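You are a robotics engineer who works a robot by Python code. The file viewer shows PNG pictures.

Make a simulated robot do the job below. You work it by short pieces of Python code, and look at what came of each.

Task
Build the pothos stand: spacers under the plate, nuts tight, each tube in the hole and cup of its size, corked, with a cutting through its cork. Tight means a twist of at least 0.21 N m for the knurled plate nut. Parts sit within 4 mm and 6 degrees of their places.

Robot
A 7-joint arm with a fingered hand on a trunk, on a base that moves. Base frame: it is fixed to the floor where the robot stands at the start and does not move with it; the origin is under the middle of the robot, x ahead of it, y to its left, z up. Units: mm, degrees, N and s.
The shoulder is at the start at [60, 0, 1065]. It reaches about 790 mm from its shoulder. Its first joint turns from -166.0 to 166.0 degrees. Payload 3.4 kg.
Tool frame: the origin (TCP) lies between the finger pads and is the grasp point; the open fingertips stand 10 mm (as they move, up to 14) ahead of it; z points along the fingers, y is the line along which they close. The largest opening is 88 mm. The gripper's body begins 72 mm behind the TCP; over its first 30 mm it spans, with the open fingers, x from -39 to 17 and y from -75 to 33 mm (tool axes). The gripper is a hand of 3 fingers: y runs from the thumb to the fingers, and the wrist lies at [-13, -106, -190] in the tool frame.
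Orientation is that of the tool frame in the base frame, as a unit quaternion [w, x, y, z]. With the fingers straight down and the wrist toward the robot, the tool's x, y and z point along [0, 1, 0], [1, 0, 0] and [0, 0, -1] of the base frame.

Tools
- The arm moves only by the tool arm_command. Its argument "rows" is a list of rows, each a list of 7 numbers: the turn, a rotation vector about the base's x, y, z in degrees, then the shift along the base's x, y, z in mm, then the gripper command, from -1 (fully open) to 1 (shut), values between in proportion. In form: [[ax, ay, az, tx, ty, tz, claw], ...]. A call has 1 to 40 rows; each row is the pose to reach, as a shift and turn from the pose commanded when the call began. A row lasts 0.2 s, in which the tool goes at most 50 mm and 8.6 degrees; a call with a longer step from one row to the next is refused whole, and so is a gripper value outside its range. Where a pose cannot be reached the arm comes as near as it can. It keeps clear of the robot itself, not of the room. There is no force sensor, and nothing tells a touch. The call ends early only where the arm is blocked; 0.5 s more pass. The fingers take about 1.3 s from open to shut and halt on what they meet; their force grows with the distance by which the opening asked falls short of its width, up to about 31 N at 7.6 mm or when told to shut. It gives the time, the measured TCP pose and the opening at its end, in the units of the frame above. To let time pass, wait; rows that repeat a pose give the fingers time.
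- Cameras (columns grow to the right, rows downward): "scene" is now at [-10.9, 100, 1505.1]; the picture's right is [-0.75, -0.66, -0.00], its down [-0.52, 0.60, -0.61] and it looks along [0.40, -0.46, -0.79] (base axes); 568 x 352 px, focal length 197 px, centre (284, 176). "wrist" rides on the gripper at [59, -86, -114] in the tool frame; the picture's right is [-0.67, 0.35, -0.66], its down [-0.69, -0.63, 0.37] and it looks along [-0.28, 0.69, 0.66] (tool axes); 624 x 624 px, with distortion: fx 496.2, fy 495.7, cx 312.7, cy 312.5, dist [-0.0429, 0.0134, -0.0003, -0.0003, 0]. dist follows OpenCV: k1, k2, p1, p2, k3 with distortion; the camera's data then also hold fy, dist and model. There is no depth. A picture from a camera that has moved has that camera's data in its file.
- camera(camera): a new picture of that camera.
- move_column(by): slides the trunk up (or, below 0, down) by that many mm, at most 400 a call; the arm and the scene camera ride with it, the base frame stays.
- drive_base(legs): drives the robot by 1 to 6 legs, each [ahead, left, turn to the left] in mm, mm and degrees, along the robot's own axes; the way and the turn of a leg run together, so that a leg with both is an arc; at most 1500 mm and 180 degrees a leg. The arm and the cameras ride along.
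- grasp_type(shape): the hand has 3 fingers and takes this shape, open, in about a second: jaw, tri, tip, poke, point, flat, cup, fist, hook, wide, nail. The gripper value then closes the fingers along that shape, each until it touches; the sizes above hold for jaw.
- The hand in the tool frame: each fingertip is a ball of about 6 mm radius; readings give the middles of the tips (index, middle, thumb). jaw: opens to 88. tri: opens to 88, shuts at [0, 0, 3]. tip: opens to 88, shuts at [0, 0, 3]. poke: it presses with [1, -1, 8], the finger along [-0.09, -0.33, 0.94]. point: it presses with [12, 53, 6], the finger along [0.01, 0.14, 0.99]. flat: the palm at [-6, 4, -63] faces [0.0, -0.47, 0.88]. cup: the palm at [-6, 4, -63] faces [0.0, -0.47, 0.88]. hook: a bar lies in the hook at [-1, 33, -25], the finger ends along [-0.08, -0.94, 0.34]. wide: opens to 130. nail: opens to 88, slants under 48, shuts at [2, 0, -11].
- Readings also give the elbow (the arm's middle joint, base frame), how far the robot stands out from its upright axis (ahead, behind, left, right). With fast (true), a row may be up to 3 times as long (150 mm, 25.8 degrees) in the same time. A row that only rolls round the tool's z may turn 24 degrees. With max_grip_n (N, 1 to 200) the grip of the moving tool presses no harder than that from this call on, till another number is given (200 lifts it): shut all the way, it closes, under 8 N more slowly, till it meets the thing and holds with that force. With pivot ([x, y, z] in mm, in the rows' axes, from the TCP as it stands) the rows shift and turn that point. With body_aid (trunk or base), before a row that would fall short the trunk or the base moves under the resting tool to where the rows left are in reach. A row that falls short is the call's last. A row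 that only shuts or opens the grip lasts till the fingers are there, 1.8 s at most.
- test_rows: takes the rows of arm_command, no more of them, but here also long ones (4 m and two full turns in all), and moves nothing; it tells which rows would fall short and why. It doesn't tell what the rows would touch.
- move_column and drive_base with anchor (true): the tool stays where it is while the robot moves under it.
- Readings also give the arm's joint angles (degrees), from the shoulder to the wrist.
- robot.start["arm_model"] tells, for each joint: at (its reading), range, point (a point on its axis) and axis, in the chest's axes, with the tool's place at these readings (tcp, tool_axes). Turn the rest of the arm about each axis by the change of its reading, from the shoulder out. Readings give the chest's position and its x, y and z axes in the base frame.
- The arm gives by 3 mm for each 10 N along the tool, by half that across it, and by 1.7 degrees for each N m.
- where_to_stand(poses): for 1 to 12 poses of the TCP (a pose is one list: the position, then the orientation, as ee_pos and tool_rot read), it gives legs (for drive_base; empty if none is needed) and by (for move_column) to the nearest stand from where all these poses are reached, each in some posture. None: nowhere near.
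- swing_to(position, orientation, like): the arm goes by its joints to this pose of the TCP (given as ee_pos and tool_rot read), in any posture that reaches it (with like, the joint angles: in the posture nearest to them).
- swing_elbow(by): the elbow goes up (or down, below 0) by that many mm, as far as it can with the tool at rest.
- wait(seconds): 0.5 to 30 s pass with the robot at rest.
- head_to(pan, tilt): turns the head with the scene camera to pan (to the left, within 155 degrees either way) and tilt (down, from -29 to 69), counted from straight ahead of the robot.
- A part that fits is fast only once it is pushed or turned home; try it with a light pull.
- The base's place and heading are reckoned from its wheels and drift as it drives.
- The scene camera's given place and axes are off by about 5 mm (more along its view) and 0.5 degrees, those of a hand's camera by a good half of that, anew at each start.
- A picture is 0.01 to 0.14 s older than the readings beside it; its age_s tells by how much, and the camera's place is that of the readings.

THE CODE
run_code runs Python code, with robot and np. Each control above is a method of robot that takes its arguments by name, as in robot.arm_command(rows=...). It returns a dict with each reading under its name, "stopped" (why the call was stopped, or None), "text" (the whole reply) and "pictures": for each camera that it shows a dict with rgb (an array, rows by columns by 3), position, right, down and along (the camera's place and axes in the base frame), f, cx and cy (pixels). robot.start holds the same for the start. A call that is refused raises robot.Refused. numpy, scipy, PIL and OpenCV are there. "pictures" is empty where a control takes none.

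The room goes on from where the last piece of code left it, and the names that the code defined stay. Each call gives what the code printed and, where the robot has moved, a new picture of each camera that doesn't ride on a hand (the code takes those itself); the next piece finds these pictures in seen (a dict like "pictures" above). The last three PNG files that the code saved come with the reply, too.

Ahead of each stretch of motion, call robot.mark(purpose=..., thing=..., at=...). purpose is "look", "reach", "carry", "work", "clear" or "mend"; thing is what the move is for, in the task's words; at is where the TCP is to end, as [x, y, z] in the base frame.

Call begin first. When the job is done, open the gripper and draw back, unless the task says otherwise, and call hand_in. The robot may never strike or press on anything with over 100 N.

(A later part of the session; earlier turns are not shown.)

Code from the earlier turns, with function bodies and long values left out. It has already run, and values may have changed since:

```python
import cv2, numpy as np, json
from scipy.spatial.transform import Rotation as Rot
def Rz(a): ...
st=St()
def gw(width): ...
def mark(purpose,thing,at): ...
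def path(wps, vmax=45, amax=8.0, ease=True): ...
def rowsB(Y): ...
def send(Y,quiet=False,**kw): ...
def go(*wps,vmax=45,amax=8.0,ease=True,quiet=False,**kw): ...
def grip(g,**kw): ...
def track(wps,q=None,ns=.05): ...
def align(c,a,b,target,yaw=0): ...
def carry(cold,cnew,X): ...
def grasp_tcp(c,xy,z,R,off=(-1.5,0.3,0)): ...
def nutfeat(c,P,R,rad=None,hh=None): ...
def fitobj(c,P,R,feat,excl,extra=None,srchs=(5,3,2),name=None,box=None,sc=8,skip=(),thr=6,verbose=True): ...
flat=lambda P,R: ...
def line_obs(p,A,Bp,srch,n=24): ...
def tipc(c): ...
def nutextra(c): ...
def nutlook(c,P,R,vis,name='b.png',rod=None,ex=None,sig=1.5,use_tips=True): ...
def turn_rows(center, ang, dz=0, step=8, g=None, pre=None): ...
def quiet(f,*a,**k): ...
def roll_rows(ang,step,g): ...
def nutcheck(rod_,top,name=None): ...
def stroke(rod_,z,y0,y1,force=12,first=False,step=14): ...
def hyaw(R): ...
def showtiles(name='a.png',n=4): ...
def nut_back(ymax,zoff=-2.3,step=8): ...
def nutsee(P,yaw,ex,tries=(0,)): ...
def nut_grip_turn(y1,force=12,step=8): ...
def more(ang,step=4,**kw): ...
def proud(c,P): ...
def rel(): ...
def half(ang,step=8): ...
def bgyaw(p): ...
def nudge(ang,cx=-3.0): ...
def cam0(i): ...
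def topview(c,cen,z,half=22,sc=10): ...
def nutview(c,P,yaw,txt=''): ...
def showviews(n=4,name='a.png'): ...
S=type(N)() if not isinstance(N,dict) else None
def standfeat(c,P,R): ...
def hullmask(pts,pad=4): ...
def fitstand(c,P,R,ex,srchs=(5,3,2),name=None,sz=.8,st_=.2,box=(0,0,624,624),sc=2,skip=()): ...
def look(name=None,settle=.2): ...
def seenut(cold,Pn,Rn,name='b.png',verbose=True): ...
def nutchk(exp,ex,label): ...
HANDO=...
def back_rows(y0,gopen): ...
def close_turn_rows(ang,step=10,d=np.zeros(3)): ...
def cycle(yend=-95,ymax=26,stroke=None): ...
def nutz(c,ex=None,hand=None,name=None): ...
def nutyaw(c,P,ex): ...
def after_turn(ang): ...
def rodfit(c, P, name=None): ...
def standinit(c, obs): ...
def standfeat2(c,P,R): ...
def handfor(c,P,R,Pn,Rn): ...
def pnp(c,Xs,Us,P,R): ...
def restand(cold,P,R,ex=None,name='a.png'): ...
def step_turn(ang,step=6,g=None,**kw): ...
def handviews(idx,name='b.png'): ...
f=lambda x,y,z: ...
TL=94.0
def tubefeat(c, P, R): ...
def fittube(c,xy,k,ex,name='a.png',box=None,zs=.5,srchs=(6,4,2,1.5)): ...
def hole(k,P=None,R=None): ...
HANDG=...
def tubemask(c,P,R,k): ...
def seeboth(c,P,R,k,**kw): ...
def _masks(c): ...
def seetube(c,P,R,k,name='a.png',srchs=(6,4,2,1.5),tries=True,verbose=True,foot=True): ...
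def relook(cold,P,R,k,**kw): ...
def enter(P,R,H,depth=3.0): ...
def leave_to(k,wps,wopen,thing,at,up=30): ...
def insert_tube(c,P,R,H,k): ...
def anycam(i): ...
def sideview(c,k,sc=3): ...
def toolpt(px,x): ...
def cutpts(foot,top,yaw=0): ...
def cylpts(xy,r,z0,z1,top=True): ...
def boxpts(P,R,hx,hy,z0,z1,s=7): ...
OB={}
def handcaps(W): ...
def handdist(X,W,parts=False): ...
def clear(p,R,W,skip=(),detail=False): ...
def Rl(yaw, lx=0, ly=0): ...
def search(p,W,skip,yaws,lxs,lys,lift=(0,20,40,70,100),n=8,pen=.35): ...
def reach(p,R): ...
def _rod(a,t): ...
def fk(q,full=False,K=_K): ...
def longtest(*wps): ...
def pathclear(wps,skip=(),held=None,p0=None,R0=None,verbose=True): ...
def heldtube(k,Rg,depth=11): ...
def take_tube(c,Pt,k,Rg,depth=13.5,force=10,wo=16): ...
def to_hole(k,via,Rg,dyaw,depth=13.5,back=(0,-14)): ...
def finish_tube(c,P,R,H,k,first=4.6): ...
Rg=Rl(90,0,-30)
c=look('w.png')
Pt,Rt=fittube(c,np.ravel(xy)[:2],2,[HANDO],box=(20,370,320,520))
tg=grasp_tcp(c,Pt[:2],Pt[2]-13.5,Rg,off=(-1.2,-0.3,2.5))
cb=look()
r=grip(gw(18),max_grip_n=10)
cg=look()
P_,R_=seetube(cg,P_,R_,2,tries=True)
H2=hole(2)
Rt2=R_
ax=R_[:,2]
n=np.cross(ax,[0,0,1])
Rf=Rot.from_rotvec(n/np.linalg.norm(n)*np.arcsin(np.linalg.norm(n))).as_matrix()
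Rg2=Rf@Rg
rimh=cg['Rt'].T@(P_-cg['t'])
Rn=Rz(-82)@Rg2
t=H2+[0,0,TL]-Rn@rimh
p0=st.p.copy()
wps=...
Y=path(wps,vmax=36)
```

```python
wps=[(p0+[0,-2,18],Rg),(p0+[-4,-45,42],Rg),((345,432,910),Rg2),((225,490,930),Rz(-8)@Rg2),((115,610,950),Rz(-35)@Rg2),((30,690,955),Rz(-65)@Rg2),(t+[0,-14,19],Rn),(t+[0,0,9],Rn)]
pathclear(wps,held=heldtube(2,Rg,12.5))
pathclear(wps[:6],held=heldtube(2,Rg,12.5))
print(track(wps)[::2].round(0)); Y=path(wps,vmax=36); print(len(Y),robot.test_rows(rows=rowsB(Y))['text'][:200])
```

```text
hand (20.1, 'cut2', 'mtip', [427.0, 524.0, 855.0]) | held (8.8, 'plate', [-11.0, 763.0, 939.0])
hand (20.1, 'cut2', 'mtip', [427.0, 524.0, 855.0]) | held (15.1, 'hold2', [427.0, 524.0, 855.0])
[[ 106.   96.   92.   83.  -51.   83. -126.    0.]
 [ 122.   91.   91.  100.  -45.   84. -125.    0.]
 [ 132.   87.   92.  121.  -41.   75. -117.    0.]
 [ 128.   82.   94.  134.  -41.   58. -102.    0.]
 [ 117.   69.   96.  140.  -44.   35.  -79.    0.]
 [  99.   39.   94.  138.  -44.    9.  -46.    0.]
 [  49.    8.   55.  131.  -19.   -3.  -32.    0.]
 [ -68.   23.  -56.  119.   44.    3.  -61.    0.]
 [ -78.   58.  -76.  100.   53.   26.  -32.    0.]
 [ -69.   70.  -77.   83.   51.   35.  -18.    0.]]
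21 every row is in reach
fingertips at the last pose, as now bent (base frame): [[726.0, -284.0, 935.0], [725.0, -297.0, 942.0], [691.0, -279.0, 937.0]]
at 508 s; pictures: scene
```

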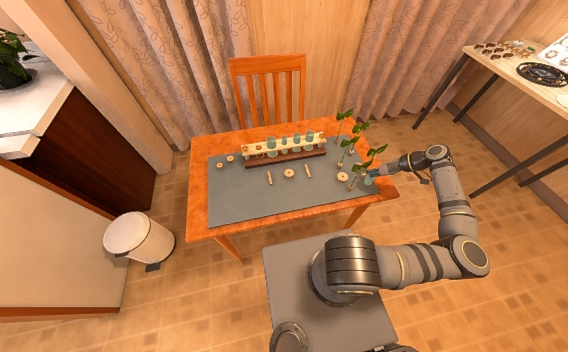

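```python
for dy in (-40,-50,-60):
    Rn=Rz(dy)@Rg2; t=H2+[0,0,TL]-Rn@rimh
    print(dy,[clear(t+[0,0,h],Rn,W,('plate',),True) for h,W in ((-57.8,29),(-57.8,45))])
    wps=[(p0+[0,-2,18],Rg),(p0+[-4,-45,42],Rg),((345,432,910),Rg2),((225,490,930),Rz(-6)@Rg2),((115,610,950),Rz(dy*.4)@Rg2),((30,690,955),Rz(dy*.8)@Rg2),(t+[0,-14,19],Rn),(t+[0,0,9],Rn)]
    print(track(wps)[4::2].round(0)); Y=path(wps,vmax=36); print(len(Y),robot.test_rows(rows=rowsB(Y))['text'][:60])
```

```text
-40 [(15.5, 't5', 'ttip'), (11.9, 't5', 'ttip')]
[[ 131.   87.   92.  120.  -41.   76. -117.    0.]
 [ 128.   82.   94.  133.  -40.   59. -103.    0.]
 [ 115.   73.   95.  136.  -42.   42.  -86.    0.]
 [  96.   60.   92.  131.  -44.   27.  -69.    0.]
 [  72.   38.   80.  124.  -42.   10.  -45.    0.]
 [  19.   24.   35.  110.  -36.    4.  -21.    0.]
 [   2.   32.   20.   97.  -36.    6.  -16.    0.]]
20 every row is in reach
fingertips at the last pose, as now be
-50 [(17.8, 'nut-1', 'imid'), (16.5, 'nut-1', 'imid')]
[[ 131.   87.   92.  120.  -41.   76. -117.    0.]
 [ 128.   82.   94.  133.  -40.   59. -103.    0.]
 [ 115.   72.   95.  137.  -42.   41.  -85.    0.]
 [  96.   56.   92.  133.  -44.   23.  -64.    0.]
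 [  67.   28.   75.  126.  -39.    4.  -36.    0.]
 [ -14.   20.    1.  110.  -25.    2.  -15.    0.]
 [ -23.   32.   -8.   96.  -23.    6.  -10.    0.]]
20 every row is in reach
fingertips at the last pose, as now be
-60 [(21.1, 'nut-1', 'imid'), (21.3, 'nut-1', 'imid')]
[[ 132.   87.   92.  122.  -41.   75. -116.    0.]
 [ 127.   81.   94.  134.  -41.   58. -101.    0.]
 [ 113.   70.   96.  137.  -43.   37.  -80.    0.]
 [  93.   47.   91.  133.  -45.   16.  -54.    0.]
 [  50.   16.   59.  126.  -32.   -1.  -28.    0.]
 [ -44.   23.  -30.  109.   -8.    4.  -17.    0.]
 [ -44.   37.  -32.   94.   -3.    9.  -11.    0.]]
20 every row is in reach
fingertips at the last pose, as now be
at 508 s; pictures: scene
```

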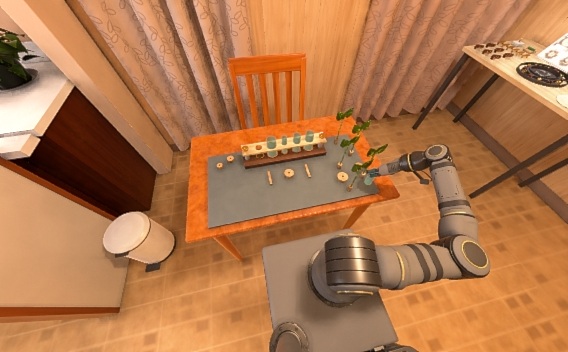

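```python
dy=-46
Rn=Rz(dy)@Rg2; t=H2+[0,0,TL]-Rn@rimh
wps=[(p0+[0,-2,18],Rg),(p0+[-4,-45,42],Rg),((345,432,910),Rg2),((225,490,930),Rz(-6)@Rg2),((115,610,950),Rz(dy*.4)@Rg2),((30,690,955),Rz(dy*.8)@Rg2),(t+[0,-14,19],Rn),(t+[0,0,9],Rn)]
mark('carry','tube 2',t-[0,0,57.8])
go(*wps,vmax=36)
c=look('w.png'); print(st.r['fingertips'],st.r['grip_width'])
Pt,Rt,H=seeboth(c,c['t']+c['Rt']@rimh,c['Rt']@cg['Rt'].T@Rt2,2)
```

```text
t 512.3 p [-11.7 761.  940.6] dp [-2.3 -0.7  1.5] dR [-0.13  0.03  0.16] w 24.9 q [ 31.  52.  65.  96. -99.  34.  27.] stop None
[[4.3, 17.2, 2.7], [-10.2, 17.2, 2.7], [-0.1, -17.3, 1.5]] 24.9
P [ -9.96 764.25 952.5 ] yaw -46.0 tilt [-3.1 -3.1] sd [0.  0.2 0.1 0.1 0.1 0.6] [(0, 24, 0.21), (1, 23, 0.1), (2, 46, 0.22), (3, 22, 0.27)]
P [107.73 762.64 848.75] yaw -0.9 tilt [-0.  -0.1] sd [0.1 0.4 0.4 0.1 0.2 0.1] [(2, 25, 0.23), (6, 12, 0.07), (7, 13, 0.08), (8, 4, 0.11), (10, 6, 0.08)]
pic 171 rim in hand [-8.33  1.49 -9.32] bottom-hole [ 3.2   4.93 10.05] axis at plate [3.74 5.48] tilt [-3.1 -3. ] dev [-2.4  0.3  1.4 -0.1  0.2  0.2]
at 512 s; pictures: scene, w.png, a.png, b.png
```

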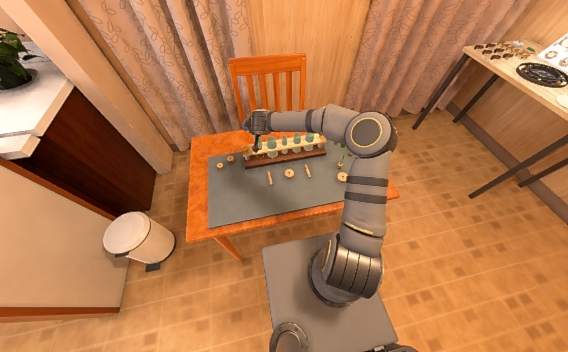

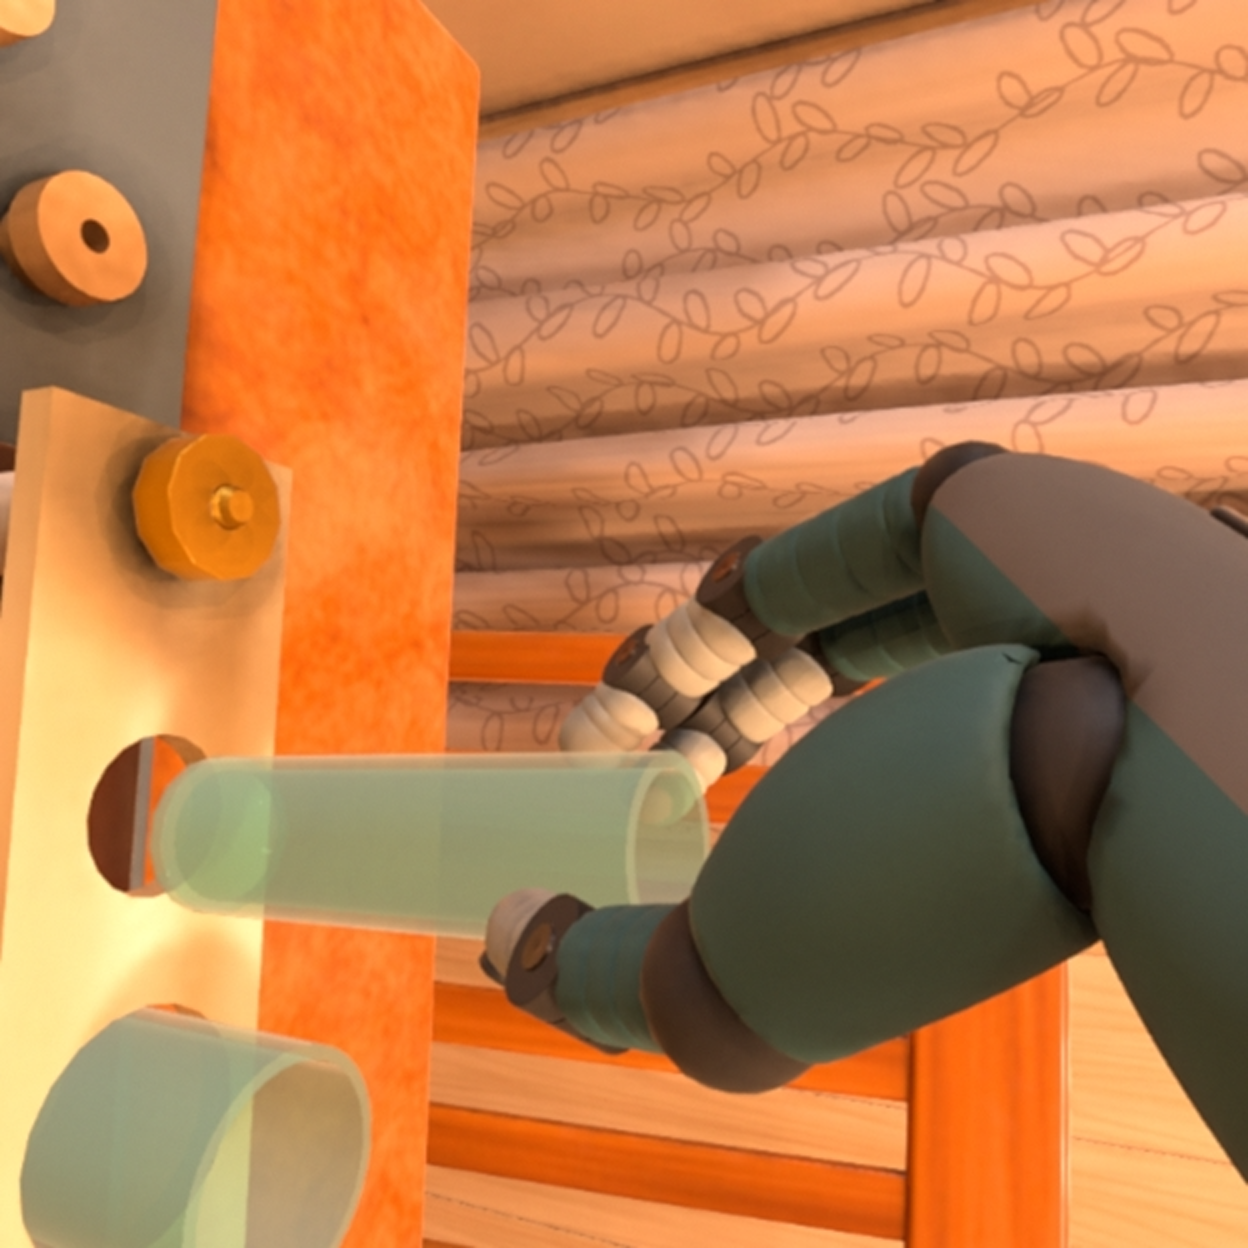

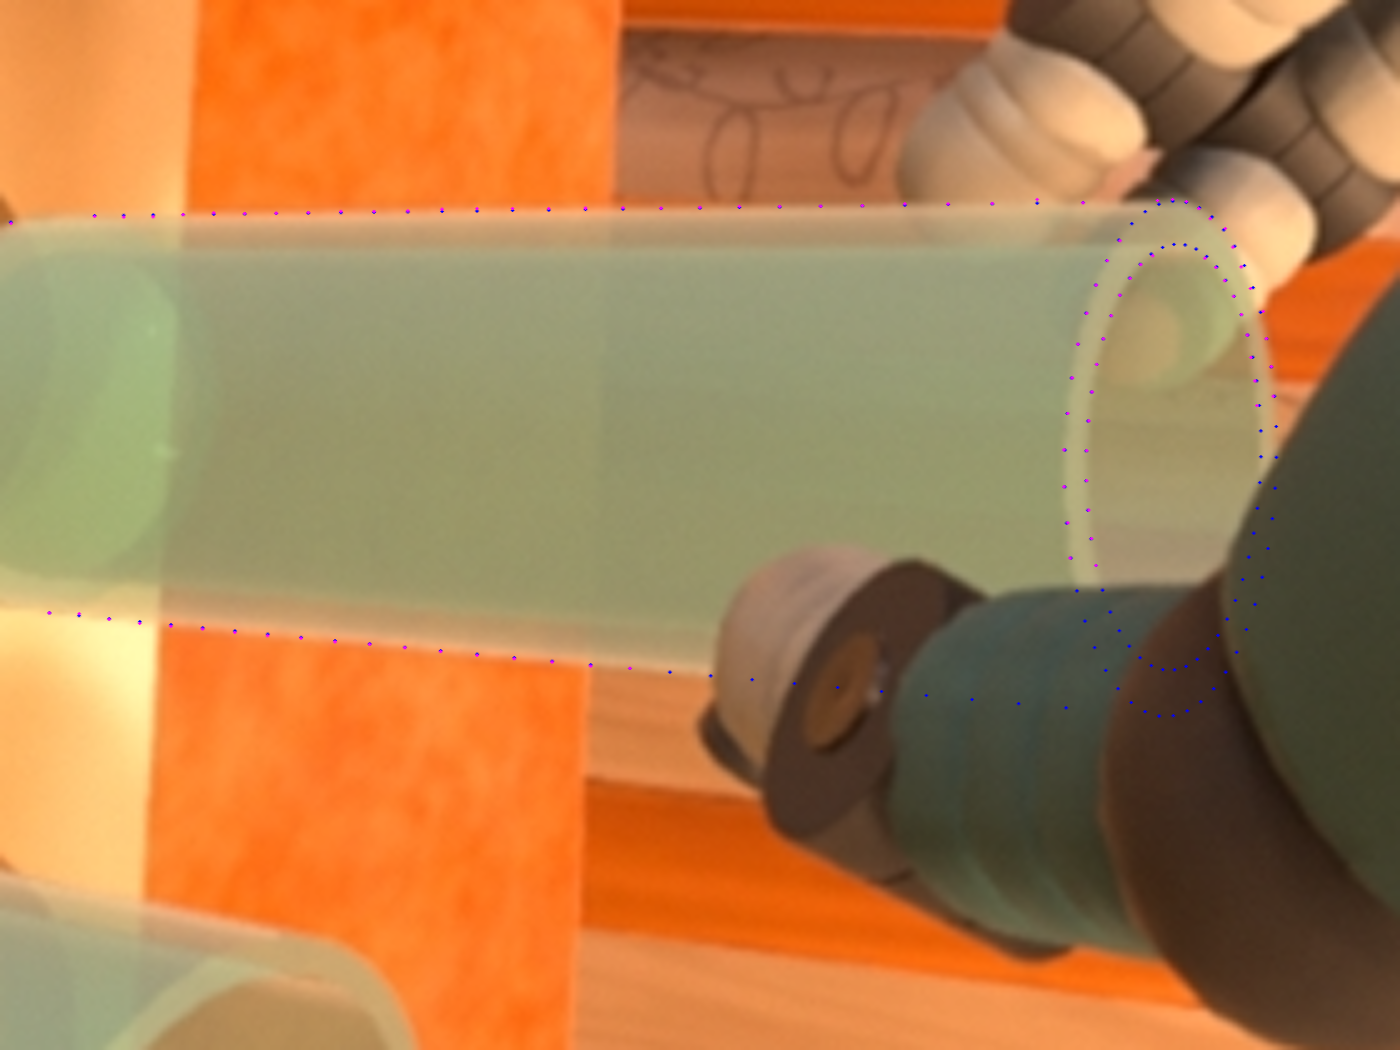

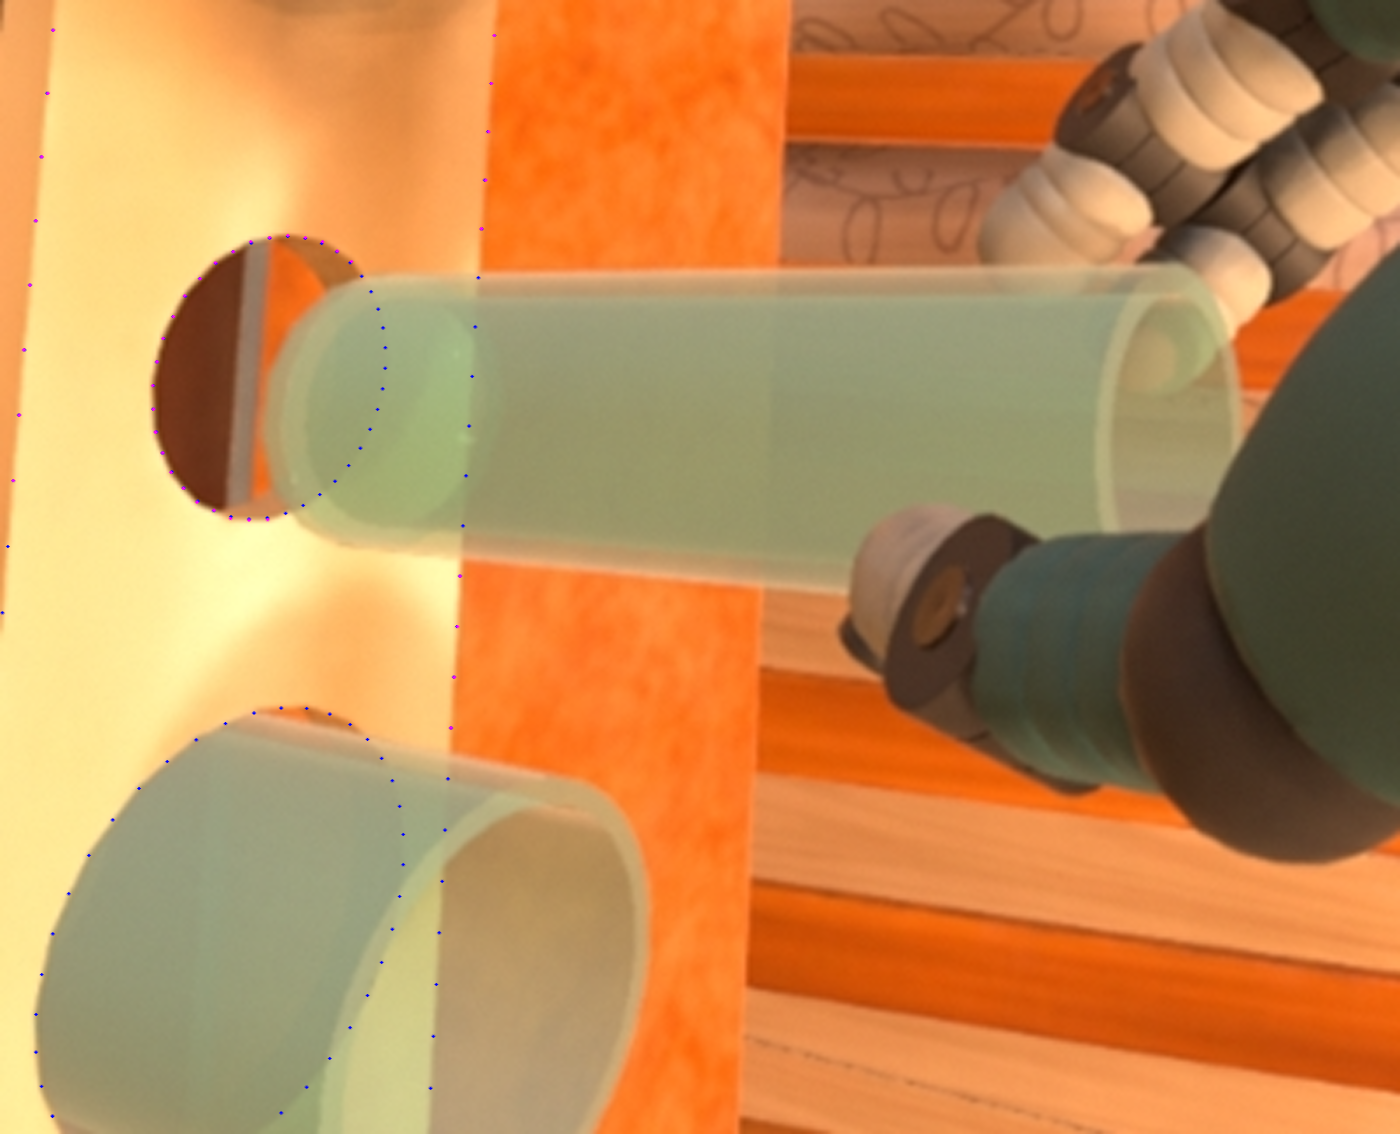

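```python
tp,tR=align(c,Pt-TL*Rt[:,2],Pt,H+[0,0,2.6]); go((tp,tR),vmax=5)
c,Pt,Rt,H=relook(c,Pt,Rt,2)
```

```text
t 514.0 p [ -9.5 761.9 932.3] dp [-1.3  0.6  0.1] dR [ 0.03  0.   -0.03] w 24.9 q [ 32.  54.  66.  95. -94.  33.  22.] stop None
P [ -6.96 764.72 944.3 ] yaw -46.0 tilt [-0.2 -0.2] sd [0.  0.2 0.1 0.1 0.  0.6] [(0, 24, 0.17), (1, 23, 0.13), (2, 46, 0.16), (3, 22, 0.2)]
P [107.51 762.56 848.59] yaw -0.9 tilt [-0.1 -0.1] sd [0.1 0.3 0.4 0.1 0.2 0.1] [(2, 17, 0.2), (6, 11, 0.21), (7, 16, 0.09), (8, 16, 0.08), (10, 6, 0.11)]
pic 172 rim in hand [-8.3   1.54 -9.29] bottom-hole [1.61 0.74 1.82] axis at plate [1.62 0.75] tilt [-0.1 -0.1] dev [-0.5 -0.3  0.3  0.   0.3  0.2]
at 514 s; pictures: scene, a.png, b.png
```

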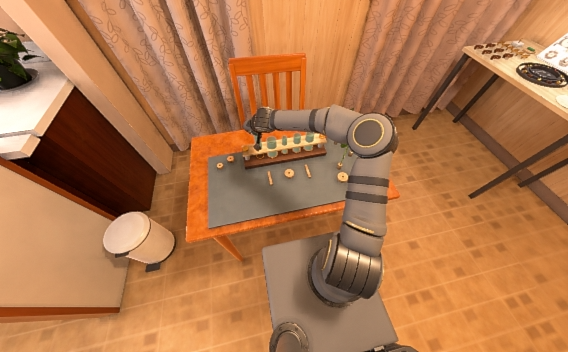

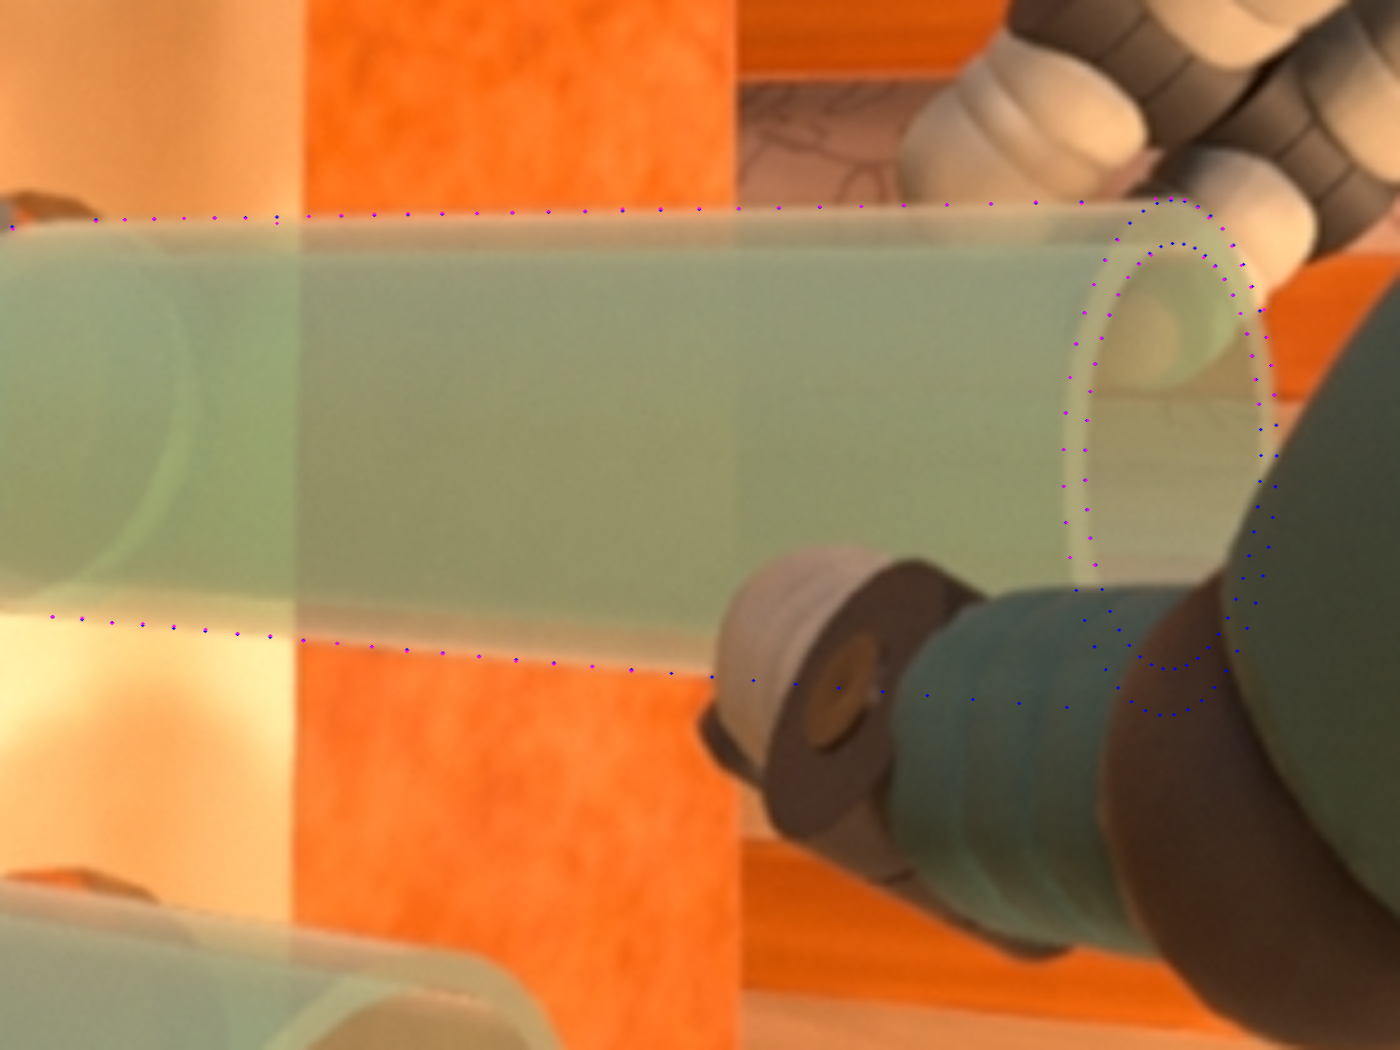

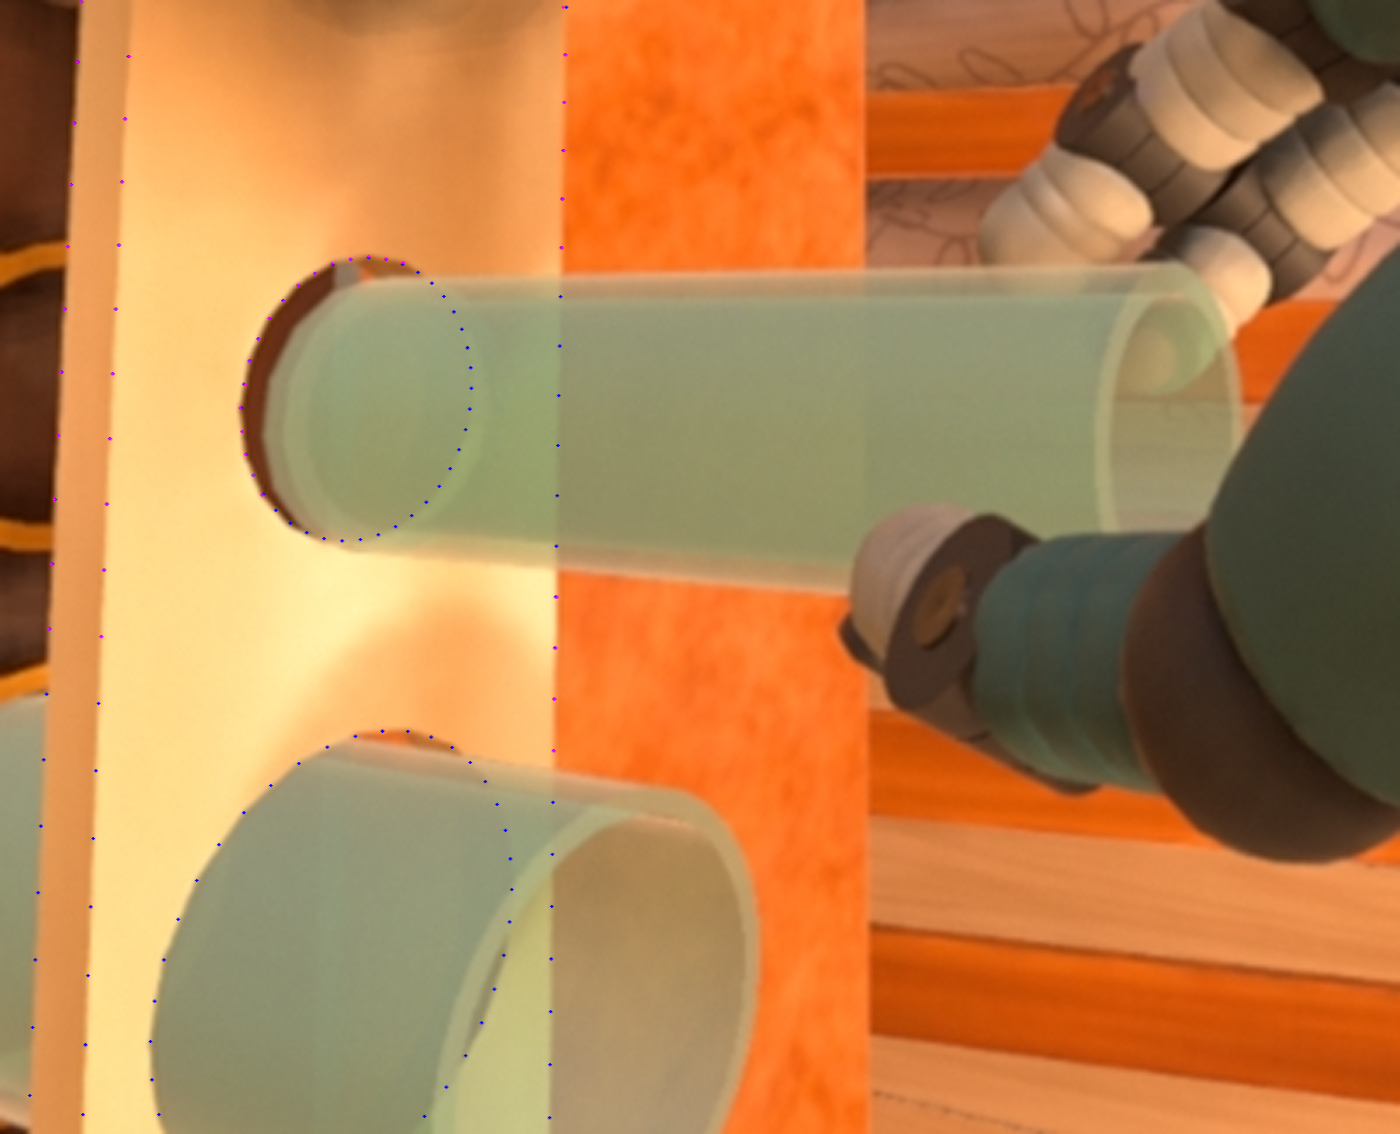

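```python
send(np.array([[0,0,0,-1.35,-.55,-.6,st.g]]))
c,Pt,Rt,H=relook(c,Pt,Rt,2,verbose=False)
e=Pt-TL*Rt[:,2]-H
if np.linalg.norm(e[:2])<.55:
    ok,c,Pt,Rt,H=finish_tube(c,Pt,Rt,H,2,first=e[2]+3.6); print(ok)
```

```text
t 514.8 p [ -9.9 761.5 931.9] dp [-0.3  0.8  0.3] dR [ 0.03  0.   -0.03] w 24.9 q [ 32.  54.  66.  95. -94.  33.  22.] stop None
P [107.5  763.2  848.88] yaw -0.8 tilt [-0.1 -0. ] sd [0.2 0.4 0.4 0.1 0.2 0.1] [(2, 1, 0.44), (6, 13, 0.22), (7, 14, 0.08), (8, 16, 0.14), (10, 7, 0.04)]
pic 173 rim in hand [-7.89  0.94 -9.88] bottom-hole [ 0.28 -1.72  1.58] axis at plate [ 0.28 -1.73] tilt [0.  0.4] dev [-0.8  0.6  0.9  0.   0.1  0.2]
at 515 s; pictures: scene, a.png, b.png
```

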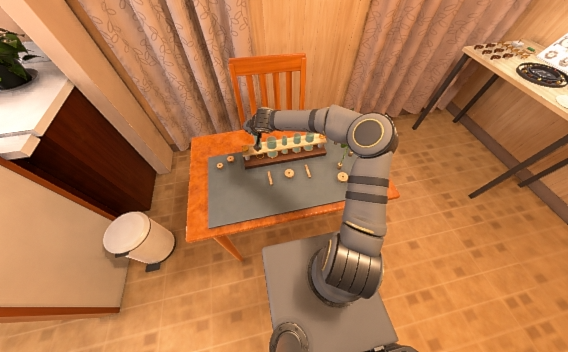

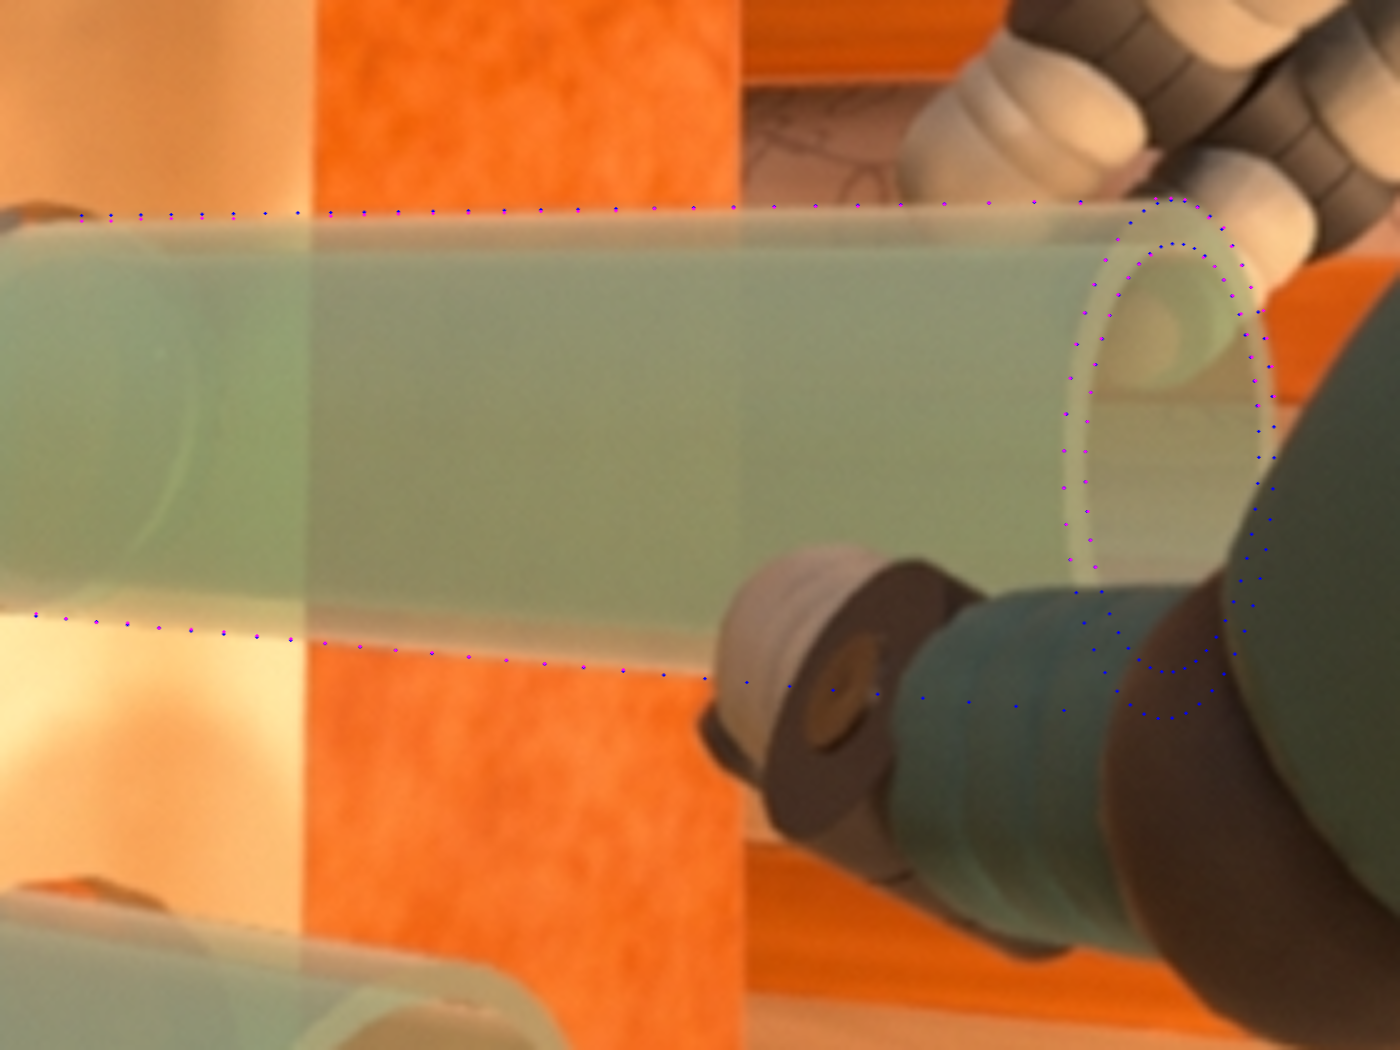

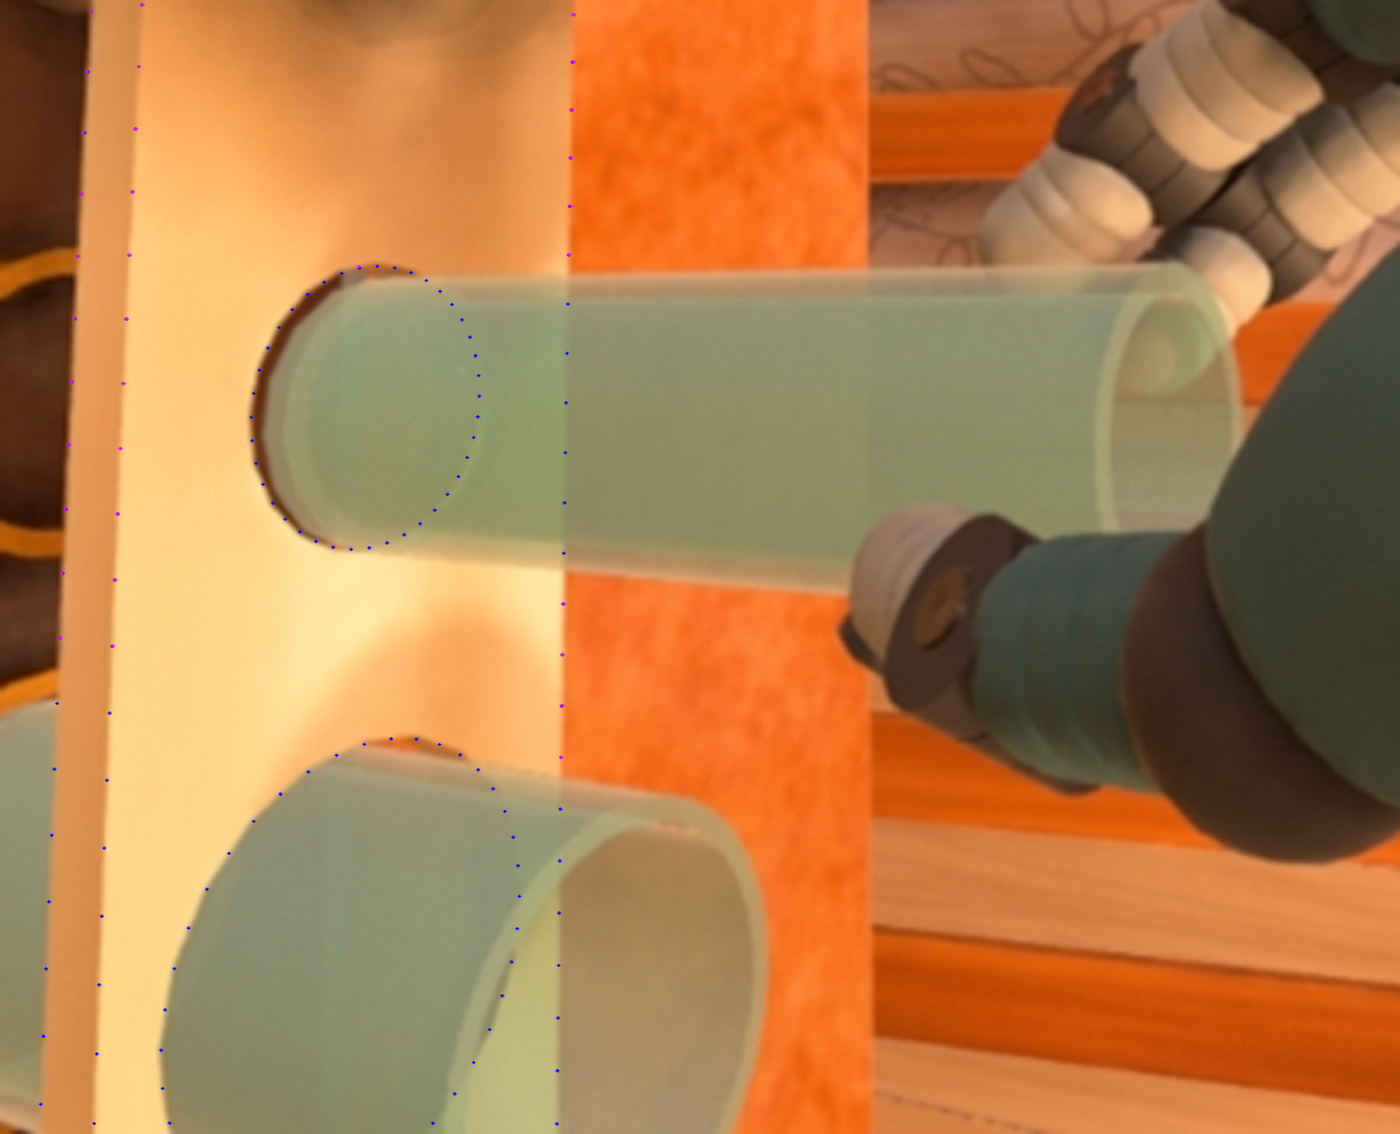

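```python
c172=cam0(172); P2,R2=seetube(c172,c172['t']+c172['Rt']@np.array([-8.3,1.54,-9.29]),Rz(-46),2,tries=False,srchs=(2,1.5),name=None)
Pt=carry(c172,c,P2)[0]; Rt=c['Rt']@c172['Rt'].T@R2
Pa,Ra=fitstand(c172,S.P,S.R,[HANDG,tubemask(c172,P2,R2,2)]+S.masks(c172),srchs=(5,3,2),name=None)
Pb,Rb=fitstand(c,S.P,S.R,[HANDG]+S.masks(c)+[np.array([[85,370],[400,370],[400,480],[85,480]])],srchs=(3,2,1.2),name='b.png',box=(0,300,400,624),sc=3.5)
H=hole(2,Pb,Rb); print(P2-TL*R2[:,2]-hole(2,Pa,Ra),Pt-TL*Rt[:,2]-H)
```

```text
P [ -6.96 764.72 944.3 ] yaw -46.0 tilt [-0.2 -0.2] sd [0.  0.2 0.1 0.1 0.  0.6] [(0, 24, 0.17), (1, 23, 0.13), (2, 46, 0.16), (3, 22, 0.2)]
P [107.51 762.56 848.59] yaw -0.9 tilt [-0.1 -0.1] sd [0.1 0.3 0.4 0.1 0.2 0.1] [(2, 17, 0.2), (6, 11, 0.21), (7, 16, 0.09), (8, 16, 0.08), (10, 6, 0.11)]
P [107.54 763.12 848.86] yaw -0.9 tilt [-0.  0.] sd [0.1 0.3 0.4 0.1 0.1 0.1] [(2, 11, 0.16), (6, 11, 0.26), (7, 14, 0.09), (8, 15, 0.11), (10, 7, 0.08)]
[1.61474733 0.74056567 1.82109257] [0.62504986 0.08483613 1.22625657]
at 515 s; pictures: b.png
```

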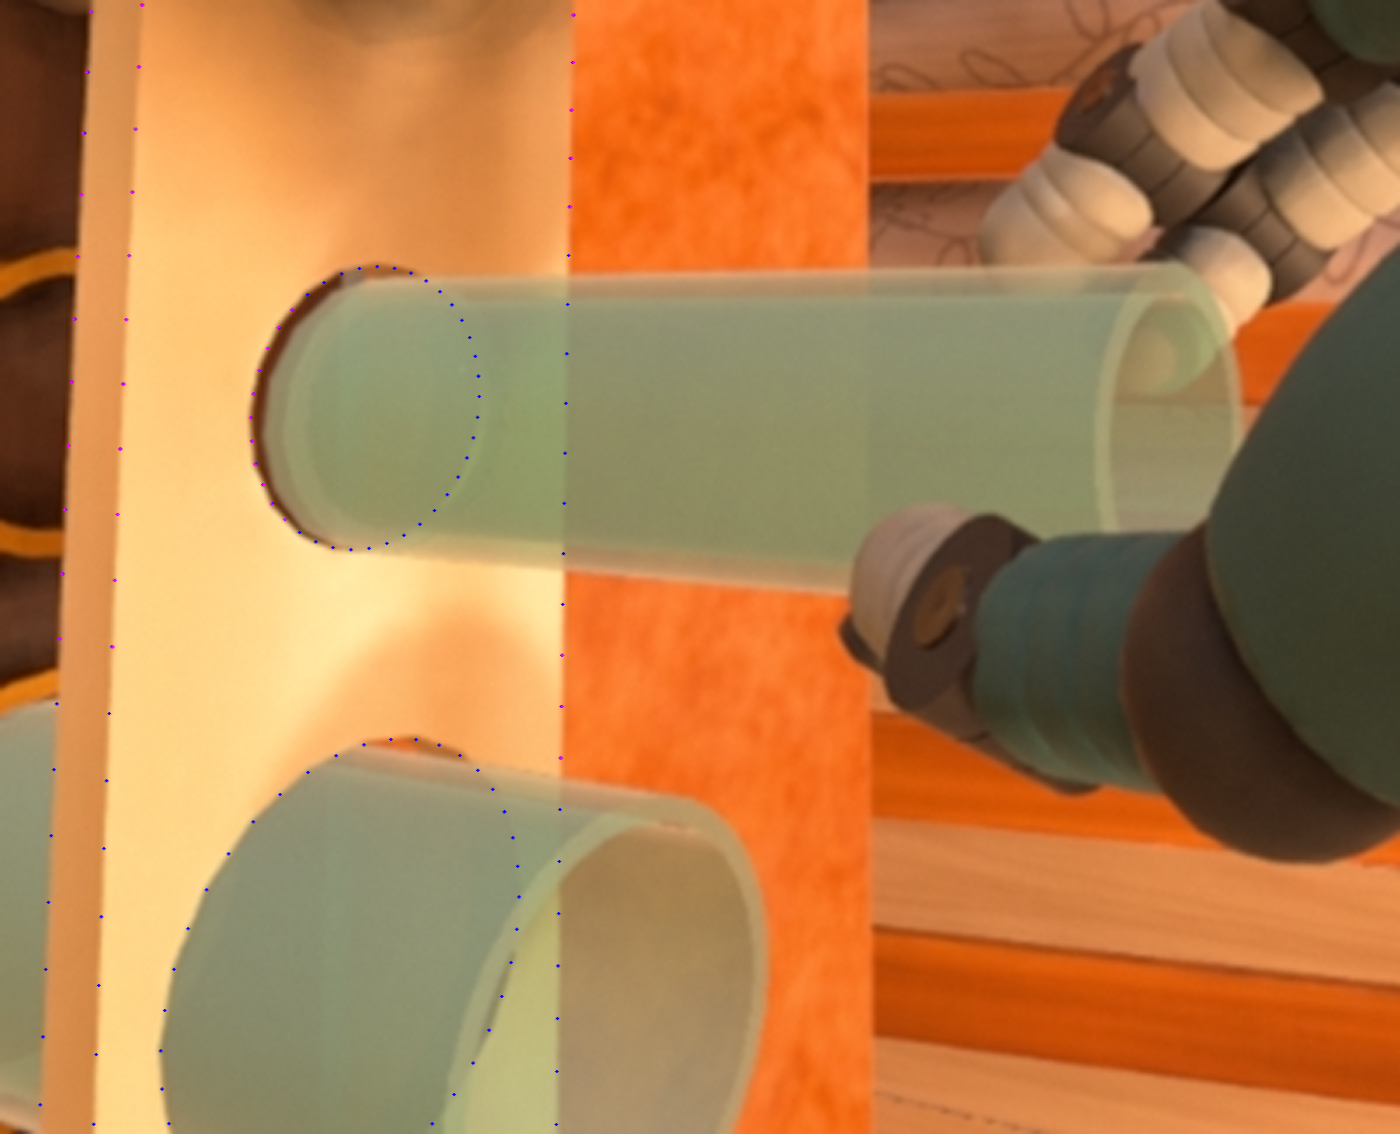

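```python
def finish_tube(c,P,R,H,k,first=4.6,d0=(0,0)):
    g=st.g; z0=(c['Rt'].T@(P-c['t']))[2]
    send(np.array([[0,0,0,*d0,-.4,g],[0,0,0,*d0,-1.8,g],[0,0,0,*d0,-first,g]]))
    c,P,R,H=relook(c,P,R,k,foot=False,verbose=False); z1=(c['Rt'].T@(P-c['t']))[2]; e=(P-TL*R[:,2]-H)
    if z0-z1>.9 or e[2]>-1.8: print('not entered'); return False,c,P,R,H
    d=np.r_[-e[:2]*.7,0]; dz=-58.4-e[2]
    rows=[[0,0,0,*d[:2],z,st.g] for z in [-4,-14,-25,-36,dz+11,dz+6.5,dz+3.5,dz+1.3,dz]]
    send(np.array(rows))
    c,P,R,H=relook(c,P,R,k,foot=False,verbose=False); print('rim over plate',round(P[2]-H[2],2))
    return abs(P[2]-H[2]-36.4)<1.3,c,P,R,H
ok,c,Pt,Rt,H=finish_tube(c,Pt,Rt,H,2,first=4.6,d0=(-.65,-.05)); print(ok)
```

```text
t 515.8 p [ -9.6 760.8 927.8] dp [0.7 0.1 0.8] dR [ 0.03  0.   -0.03] w 25.4 q [ 32.  54.  65.  95. -95.  33.  23.] stop None
P [108.22 762.81 848.72] yaw -0.8 tilt [-0. -0.] sd [0.1 0.3 0.4 0.1 0.2 0.1] [(2, 4, 0.19), (6, 10, 0.17), (7, 14, 0.14), (8, 16, 0.14), (10, 5, 0.05)]
pic 174 rim in hand [-7.85  1.12 -9.61] bottom-hole [-0.16  1.07 -2.64] axis at plate [-0.19  1.02] tilt [-0.8 -1.1] dev [-2.4  0.8  1.8  0.1  0.3  0.2]
t 518.0 p [-11.7 760.1 872.5] dp [-1.5  0.2  1.3] dR [0.16 0.06 0.09] w 25.5 q [  29.   60.   60.   96. -109.   30.   35.] stop None
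P [107.57 762.93 848.16] yaw -0.8 tilt [-0.1  0.1] sd [0.1 0.5 0.4 0.1 0.2 0.2] [(2, 2, 0.14), (6, 5, 0.08), (7, 6, 0.16), (8, 12, 0.03), (10, 6, 0.14)]
pic 175 rim in hand [ -8.35   1.04 -10.48] bottom-hole [  1.25   1.17 -56.77] axis at plate [-0.01 -0.49] tilt [-1.2 -1.7] dev [-0.9  0.8  1.1  0.2  0.2  0.2]
rim over plate 37.17
True
at 518 s; pictures: scene, a.png, b.png
```

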